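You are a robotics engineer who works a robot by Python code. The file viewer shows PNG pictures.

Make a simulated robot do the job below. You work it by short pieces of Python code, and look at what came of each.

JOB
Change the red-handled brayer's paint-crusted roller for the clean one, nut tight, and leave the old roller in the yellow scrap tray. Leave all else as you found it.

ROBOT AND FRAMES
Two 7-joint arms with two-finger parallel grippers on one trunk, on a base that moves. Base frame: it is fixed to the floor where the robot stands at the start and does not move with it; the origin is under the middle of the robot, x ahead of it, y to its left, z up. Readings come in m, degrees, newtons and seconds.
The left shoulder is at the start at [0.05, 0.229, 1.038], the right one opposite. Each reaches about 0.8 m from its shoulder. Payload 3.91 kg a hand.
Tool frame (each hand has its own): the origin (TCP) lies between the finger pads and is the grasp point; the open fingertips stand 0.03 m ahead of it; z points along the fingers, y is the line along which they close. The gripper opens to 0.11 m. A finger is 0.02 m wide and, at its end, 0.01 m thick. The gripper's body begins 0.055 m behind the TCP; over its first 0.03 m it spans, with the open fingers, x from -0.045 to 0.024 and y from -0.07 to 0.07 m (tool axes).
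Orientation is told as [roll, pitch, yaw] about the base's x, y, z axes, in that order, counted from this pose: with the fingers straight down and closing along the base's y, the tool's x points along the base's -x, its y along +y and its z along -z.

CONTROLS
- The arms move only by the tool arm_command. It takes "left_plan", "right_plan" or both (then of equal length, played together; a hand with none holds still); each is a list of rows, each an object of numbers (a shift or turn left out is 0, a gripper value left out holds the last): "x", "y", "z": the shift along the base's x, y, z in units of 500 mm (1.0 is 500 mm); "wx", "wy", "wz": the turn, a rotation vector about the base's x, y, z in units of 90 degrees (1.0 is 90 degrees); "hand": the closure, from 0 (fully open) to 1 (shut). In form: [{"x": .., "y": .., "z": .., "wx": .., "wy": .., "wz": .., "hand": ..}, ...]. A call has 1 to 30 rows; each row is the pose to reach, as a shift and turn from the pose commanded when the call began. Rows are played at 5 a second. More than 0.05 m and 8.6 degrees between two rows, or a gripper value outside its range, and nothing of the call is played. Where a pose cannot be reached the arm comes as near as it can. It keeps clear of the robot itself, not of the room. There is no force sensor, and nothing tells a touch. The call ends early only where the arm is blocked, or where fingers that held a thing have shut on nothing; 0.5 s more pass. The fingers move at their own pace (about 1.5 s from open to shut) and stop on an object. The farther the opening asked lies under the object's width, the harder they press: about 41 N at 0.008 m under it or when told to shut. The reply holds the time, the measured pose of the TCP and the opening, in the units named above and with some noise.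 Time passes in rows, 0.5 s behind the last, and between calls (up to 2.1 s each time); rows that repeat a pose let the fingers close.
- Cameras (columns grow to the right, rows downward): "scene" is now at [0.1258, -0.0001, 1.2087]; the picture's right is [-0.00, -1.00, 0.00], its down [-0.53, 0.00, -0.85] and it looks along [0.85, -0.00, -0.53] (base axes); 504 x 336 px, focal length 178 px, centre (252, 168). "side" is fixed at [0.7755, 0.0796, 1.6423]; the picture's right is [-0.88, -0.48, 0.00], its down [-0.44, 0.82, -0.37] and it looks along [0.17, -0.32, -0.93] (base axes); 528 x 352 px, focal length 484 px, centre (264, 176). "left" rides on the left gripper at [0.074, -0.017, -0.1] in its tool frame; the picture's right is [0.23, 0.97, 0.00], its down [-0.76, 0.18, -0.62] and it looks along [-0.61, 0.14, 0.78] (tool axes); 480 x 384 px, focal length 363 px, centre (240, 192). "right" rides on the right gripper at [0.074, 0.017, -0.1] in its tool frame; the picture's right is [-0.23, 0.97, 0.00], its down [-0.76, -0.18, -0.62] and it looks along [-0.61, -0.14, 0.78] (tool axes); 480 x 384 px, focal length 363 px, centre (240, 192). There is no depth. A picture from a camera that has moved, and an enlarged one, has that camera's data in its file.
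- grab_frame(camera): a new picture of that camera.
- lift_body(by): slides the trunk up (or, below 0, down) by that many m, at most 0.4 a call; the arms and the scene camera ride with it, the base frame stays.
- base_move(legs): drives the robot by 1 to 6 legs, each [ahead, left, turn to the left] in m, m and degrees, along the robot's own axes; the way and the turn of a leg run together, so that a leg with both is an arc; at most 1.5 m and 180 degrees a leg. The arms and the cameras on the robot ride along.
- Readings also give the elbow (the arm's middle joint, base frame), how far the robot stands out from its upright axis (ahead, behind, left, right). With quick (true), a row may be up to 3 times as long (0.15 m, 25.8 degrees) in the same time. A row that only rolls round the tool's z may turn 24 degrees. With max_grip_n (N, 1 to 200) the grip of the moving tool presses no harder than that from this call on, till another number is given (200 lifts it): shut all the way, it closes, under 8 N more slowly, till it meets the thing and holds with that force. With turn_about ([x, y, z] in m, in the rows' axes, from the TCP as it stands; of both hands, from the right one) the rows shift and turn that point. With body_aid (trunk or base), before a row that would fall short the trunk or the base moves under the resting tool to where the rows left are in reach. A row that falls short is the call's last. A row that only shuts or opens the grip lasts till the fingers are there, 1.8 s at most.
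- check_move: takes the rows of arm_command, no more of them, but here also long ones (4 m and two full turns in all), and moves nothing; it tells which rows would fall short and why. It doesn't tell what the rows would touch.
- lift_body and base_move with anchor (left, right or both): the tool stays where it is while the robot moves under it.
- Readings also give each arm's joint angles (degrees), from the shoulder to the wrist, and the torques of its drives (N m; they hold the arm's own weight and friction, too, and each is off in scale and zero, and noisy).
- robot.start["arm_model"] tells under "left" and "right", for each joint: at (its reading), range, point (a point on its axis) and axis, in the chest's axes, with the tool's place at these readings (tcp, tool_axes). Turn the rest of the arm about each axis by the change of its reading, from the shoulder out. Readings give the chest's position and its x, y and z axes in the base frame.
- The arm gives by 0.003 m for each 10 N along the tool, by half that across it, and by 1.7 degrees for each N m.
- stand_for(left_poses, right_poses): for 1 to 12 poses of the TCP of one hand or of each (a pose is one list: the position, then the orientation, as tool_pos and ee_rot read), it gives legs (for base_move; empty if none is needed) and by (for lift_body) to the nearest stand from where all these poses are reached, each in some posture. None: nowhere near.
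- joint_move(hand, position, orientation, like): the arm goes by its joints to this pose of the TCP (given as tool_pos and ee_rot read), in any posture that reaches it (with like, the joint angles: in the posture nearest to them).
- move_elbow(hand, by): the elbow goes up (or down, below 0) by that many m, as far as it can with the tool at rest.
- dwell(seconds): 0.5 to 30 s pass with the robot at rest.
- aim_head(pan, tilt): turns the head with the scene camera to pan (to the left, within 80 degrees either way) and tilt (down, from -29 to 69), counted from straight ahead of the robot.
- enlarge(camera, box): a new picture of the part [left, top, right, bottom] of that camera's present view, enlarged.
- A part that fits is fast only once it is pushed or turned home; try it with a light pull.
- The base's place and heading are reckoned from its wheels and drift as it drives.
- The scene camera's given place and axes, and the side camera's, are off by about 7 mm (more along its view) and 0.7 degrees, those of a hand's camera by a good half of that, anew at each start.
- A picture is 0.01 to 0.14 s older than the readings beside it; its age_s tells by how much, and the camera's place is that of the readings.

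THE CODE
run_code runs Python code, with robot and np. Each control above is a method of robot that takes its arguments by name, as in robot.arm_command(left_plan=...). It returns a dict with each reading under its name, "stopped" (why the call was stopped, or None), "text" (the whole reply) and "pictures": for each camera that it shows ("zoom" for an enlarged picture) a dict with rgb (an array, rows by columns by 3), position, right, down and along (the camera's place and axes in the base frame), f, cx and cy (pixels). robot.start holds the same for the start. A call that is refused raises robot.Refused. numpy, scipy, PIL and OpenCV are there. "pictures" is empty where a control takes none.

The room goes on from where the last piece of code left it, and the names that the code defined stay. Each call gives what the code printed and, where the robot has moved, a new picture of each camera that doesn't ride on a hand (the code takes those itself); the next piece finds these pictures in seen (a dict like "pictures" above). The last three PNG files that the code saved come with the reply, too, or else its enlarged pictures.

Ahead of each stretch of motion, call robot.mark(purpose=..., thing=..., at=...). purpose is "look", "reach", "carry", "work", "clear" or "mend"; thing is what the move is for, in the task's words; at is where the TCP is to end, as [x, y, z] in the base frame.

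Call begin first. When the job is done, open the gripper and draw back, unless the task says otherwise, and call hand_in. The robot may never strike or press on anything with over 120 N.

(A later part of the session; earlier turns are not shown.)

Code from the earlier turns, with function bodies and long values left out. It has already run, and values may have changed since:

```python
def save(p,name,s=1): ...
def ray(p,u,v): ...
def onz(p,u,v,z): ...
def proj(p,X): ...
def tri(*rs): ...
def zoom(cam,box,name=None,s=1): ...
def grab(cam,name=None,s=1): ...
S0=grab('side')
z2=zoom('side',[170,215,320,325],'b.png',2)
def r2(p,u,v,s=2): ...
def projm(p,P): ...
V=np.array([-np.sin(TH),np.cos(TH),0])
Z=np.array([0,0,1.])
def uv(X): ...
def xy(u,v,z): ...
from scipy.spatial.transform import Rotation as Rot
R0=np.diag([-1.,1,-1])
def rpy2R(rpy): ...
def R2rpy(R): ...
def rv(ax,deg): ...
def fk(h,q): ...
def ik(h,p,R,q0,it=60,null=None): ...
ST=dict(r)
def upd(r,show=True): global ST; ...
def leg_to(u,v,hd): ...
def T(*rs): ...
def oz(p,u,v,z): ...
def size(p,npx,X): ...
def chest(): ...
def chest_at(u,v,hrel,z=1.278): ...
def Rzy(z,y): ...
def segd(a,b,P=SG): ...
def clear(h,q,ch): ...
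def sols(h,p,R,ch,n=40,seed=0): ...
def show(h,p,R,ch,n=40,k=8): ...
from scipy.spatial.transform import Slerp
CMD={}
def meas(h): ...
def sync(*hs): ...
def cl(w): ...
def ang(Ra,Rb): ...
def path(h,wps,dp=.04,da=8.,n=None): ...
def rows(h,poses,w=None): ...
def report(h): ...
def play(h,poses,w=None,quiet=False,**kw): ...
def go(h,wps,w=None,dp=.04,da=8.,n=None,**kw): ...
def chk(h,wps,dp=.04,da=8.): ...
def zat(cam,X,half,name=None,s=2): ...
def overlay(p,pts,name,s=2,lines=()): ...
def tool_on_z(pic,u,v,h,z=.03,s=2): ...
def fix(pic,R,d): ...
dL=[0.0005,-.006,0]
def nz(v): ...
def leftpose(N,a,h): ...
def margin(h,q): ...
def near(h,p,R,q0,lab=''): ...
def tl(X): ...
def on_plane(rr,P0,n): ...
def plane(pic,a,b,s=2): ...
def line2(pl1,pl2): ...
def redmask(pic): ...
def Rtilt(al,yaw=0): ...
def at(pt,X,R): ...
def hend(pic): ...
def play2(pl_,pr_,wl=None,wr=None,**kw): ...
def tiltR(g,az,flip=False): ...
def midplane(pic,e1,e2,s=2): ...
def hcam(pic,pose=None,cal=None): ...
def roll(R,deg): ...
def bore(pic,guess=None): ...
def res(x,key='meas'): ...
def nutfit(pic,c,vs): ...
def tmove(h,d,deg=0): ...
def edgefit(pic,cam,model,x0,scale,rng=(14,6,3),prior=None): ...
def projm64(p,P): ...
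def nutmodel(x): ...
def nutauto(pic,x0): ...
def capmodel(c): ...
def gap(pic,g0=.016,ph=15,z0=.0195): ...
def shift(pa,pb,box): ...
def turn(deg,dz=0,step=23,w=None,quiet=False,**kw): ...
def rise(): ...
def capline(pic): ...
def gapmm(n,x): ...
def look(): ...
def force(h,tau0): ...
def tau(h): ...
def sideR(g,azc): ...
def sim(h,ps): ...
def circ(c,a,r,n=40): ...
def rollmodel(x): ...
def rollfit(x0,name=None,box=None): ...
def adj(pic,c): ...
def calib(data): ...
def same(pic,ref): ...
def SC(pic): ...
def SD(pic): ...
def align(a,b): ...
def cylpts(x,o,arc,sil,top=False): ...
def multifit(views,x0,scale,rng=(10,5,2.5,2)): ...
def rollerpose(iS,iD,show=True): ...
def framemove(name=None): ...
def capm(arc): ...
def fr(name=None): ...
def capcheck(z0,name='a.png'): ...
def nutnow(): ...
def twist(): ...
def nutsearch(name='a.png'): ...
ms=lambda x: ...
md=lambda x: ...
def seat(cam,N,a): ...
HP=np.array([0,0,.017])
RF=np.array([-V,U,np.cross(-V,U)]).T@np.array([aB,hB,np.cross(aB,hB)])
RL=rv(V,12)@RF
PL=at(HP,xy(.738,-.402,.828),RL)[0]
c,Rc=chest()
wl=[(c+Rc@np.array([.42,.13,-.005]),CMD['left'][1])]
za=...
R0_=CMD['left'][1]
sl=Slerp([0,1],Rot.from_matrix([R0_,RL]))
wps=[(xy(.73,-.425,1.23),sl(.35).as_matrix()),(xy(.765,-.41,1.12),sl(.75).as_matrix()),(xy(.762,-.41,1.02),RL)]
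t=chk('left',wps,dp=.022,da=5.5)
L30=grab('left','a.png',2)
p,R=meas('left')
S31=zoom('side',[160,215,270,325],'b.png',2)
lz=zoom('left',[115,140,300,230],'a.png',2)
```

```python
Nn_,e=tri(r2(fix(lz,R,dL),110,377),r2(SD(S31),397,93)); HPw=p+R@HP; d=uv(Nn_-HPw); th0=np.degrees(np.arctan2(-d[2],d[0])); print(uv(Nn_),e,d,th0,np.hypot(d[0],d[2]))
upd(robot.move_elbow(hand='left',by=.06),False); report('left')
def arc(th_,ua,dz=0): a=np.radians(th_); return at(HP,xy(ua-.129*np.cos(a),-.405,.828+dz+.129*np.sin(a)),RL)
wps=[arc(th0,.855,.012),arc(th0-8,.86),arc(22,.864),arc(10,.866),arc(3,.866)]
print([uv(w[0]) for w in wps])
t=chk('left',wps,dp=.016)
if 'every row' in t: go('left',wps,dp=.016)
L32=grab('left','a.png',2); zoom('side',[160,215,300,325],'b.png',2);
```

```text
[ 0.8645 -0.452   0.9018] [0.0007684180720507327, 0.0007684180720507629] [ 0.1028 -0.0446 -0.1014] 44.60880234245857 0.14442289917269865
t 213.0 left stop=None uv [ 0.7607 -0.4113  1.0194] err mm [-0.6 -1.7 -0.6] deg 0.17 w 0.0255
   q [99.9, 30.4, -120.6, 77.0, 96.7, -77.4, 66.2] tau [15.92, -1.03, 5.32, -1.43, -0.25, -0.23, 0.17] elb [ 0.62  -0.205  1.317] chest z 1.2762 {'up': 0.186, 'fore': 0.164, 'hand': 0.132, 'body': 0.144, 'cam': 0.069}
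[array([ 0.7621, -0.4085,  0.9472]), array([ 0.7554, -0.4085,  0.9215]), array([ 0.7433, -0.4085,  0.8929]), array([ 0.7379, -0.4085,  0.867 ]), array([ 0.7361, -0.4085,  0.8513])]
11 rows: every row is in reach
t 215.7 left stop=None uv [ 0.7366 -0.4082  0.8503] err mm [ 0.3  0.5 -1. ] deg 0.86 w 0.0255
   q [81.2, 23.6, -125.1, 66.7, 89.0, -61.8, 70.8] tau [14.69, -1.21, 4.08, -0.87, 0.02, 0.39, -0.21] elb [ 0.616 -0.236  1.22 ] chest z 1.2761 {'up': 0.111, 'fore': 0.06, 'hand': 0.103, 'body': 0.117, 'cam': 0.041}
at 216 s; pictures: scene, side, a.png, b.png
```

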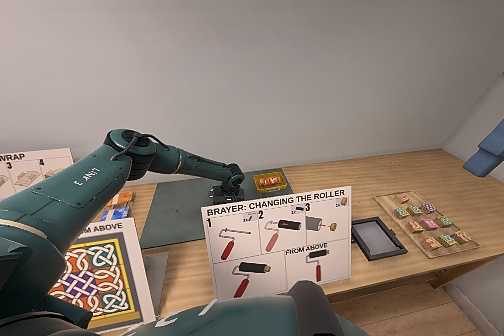

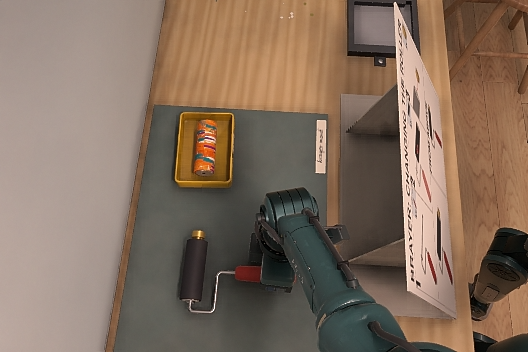

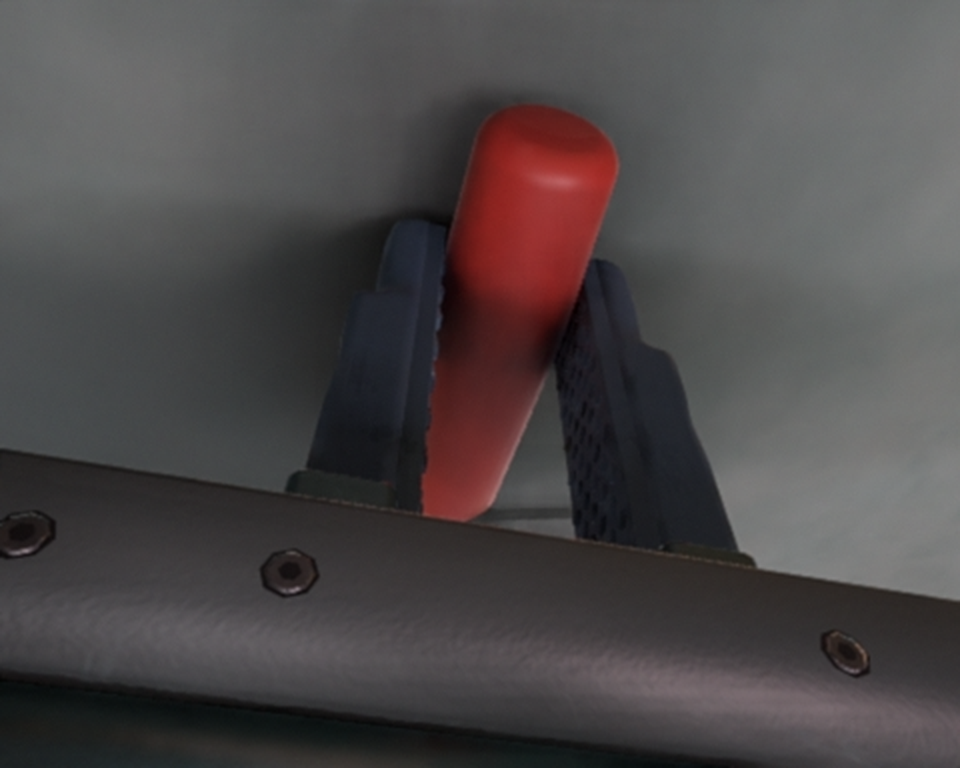

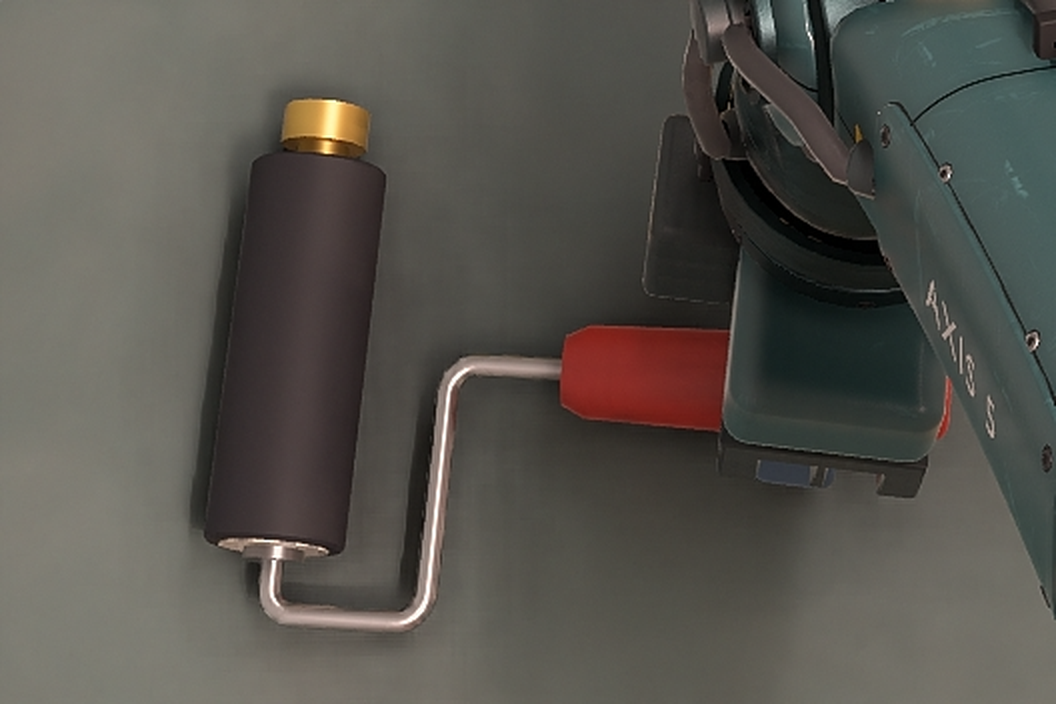

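```python
p,R=CMD['left']; ps=(p-.0065*Z,R)
play('left',[(p-.004*Z,R),ps,ps],w=[None,None,.038])
c,Rc=chest(); rest=(c+Rc@np.array([.33,.15,-.05]),Rc@R0)
robot.mark(purpose='clear',thing='red-handled brayer',at=list(rest[0]))
wps=[(ps[0]-.06*R[:,2],R),(xy(.735,-.42,1.04),Rtilt(2)),(xy(.69,-.415,1.17),Rtilt(0,-8)),rest]
t=chk('left',wps)
if 'every row' in t:
    pp=path('left',wps); play('left',pp,w=[.038 if i<2 else .11 for i in range(len(pp))])
zoom('side',[150,95,330,325],'a.png',2); zoom('side',[180,222,215,246],'b.png',2); grab('scene','c.png',2);
```

```text
t 216.7 left stop=None uv [ 0.738  -0.4081  0.8434] err mm [ 1.5  1.1 -1.4] deg 0.18 w 0.0372
   q [80.1, 23.4, -124.7, 65.3, 89.3, -61.1, 69.1] tau [13.18, -1.17, 4.35, -0.09, 0.27, 0.74, 0.08] elb [ 0.616 -0.238  1.217] chest z 1.2777 {'up': 0.107, 'fore': 0.059, 'hand': 0.103, 'body': 0.117, 'cam': 0.041}
15 rows: every row is in reach
t 220.1 left stop=None uv [ 0.5312 -0.4068  1.225 ] err mm [ 0.3 -0.1 -2.9] deg 0.38 w 0.1101
   q [126.6, 45.4, -101.2, 123.9, 119.3, -88.9, 76.0] tau [8.32, -1.54, 4.22, -2.66, 0.26, 0.03, 0.06] elb [ 0.568 -0.106  1.41 ] chest z 1.2755 {'up': 0.255, 'fore': 0.294, 'hand': 0.193, 'body': 0.194, 'cam': 0.258}
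at 220 s; pictures: scene, side, a.png, b.png, c.png
```

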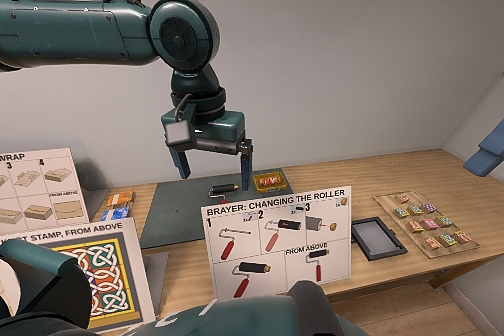

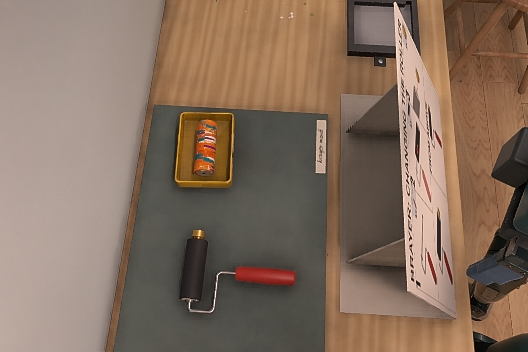

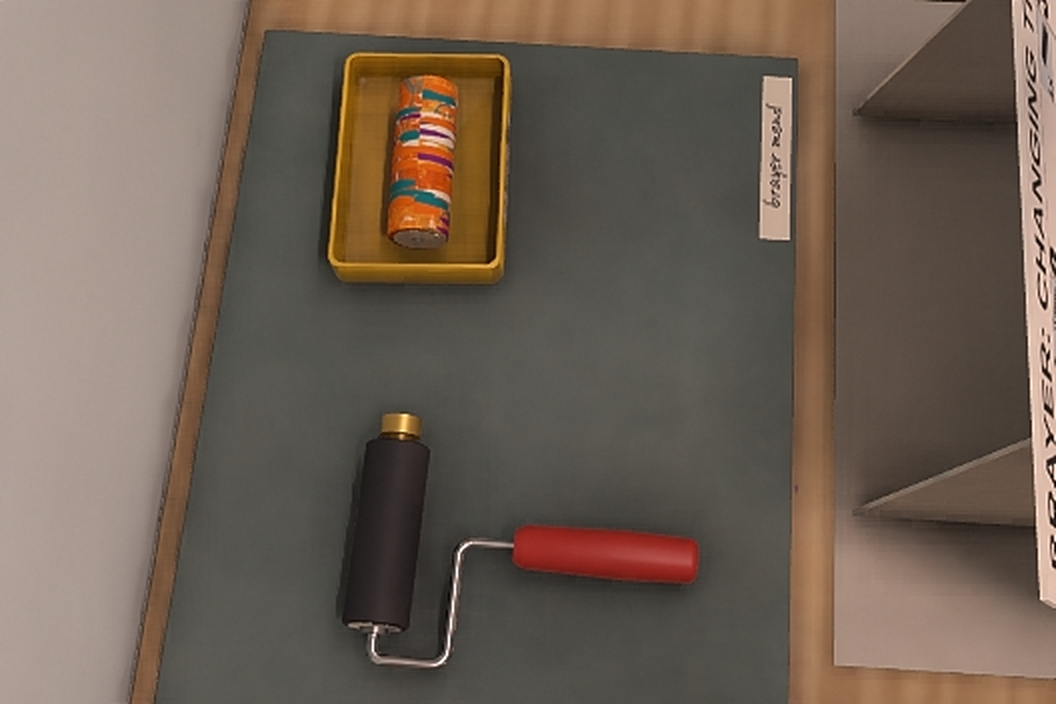

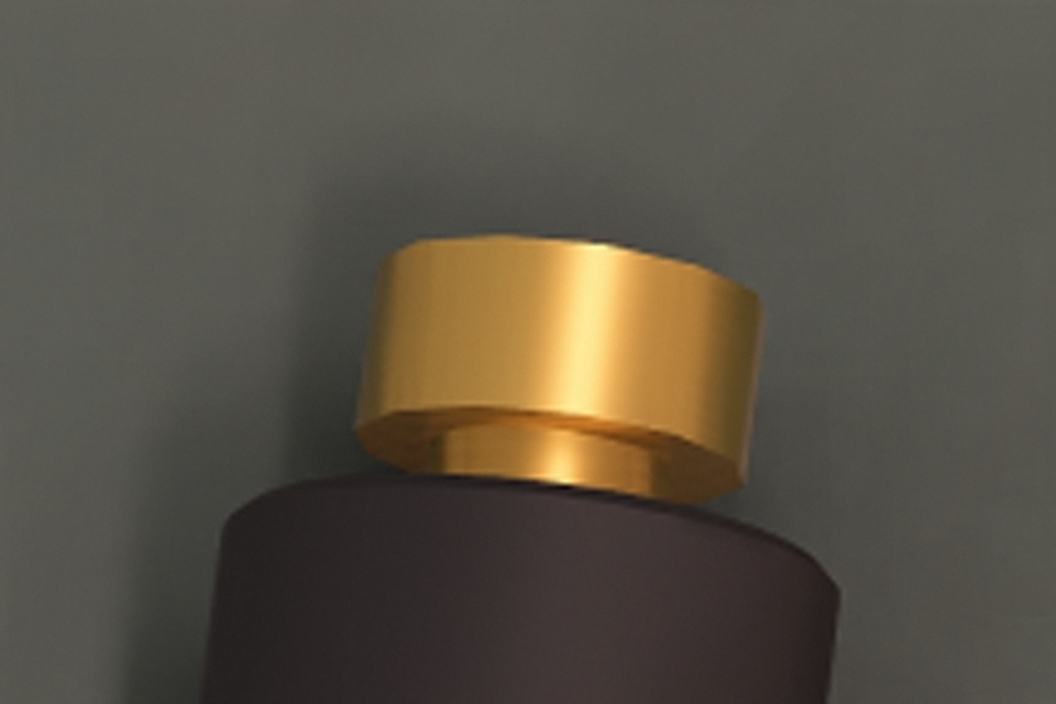

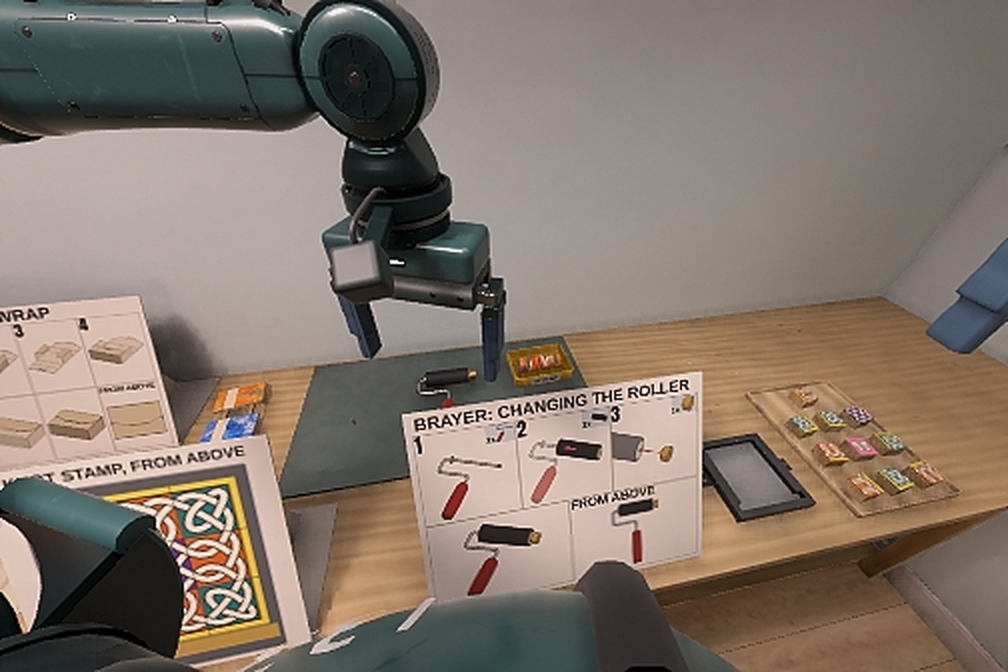

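```python
zf=zoom('side',[170,215,320,325]); k=size(z2,2,xy(.85,-.39,.83))*1e3
def gold(pic):
    a=np.asarray(pic['rgb']).astype(float)[35:85,90:160]; m=(a[...,0]-a[...,2]>25)&(a[...,1]-a[...,2]>15); return np.median([np.argmax(m[:,j]) for j in range(m.shape[1]) if m[:20,j].any()])
print('frame shift mm',shift(z2,zf,(90,280,190,320))[0]*k,'nut shift mm',shift(z2,zf,(98,40,155,62))[0]*k)
SF=grab('side'); print('sign px',shift(S0,SF,(400,150,440,280)),'tray near rim px',shift(S0,SF,(168,176,235,192)),'black frame px',shift(S0,SF,(344,20,392,70)))
print(ST['left_gripper_width'],ST['right_gripper_width'])
```

```text
frame shift mm [-7.8465  1.3488] nut shift mm [-5.41    1.0678]
sign px (array([ 0.085 , -0.3024]), 0.9531402587890625) tray near rim px (array([2.9963, 1.7953]), 0.7719420790672302) black frame px (array([ 0.0241, -0.0096]), 0.9981726408004761)
0.1101 0.0794
at 220 s; pictures: 499_zoom.png
```

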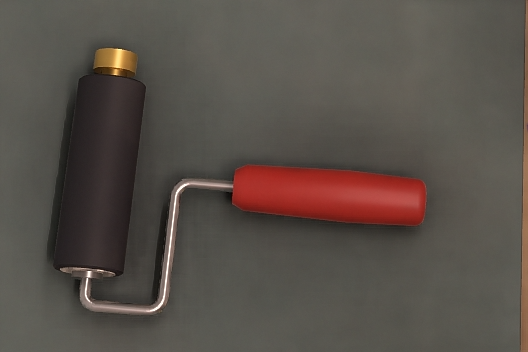

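Request:
hand_in()

```text
Handed in.
```

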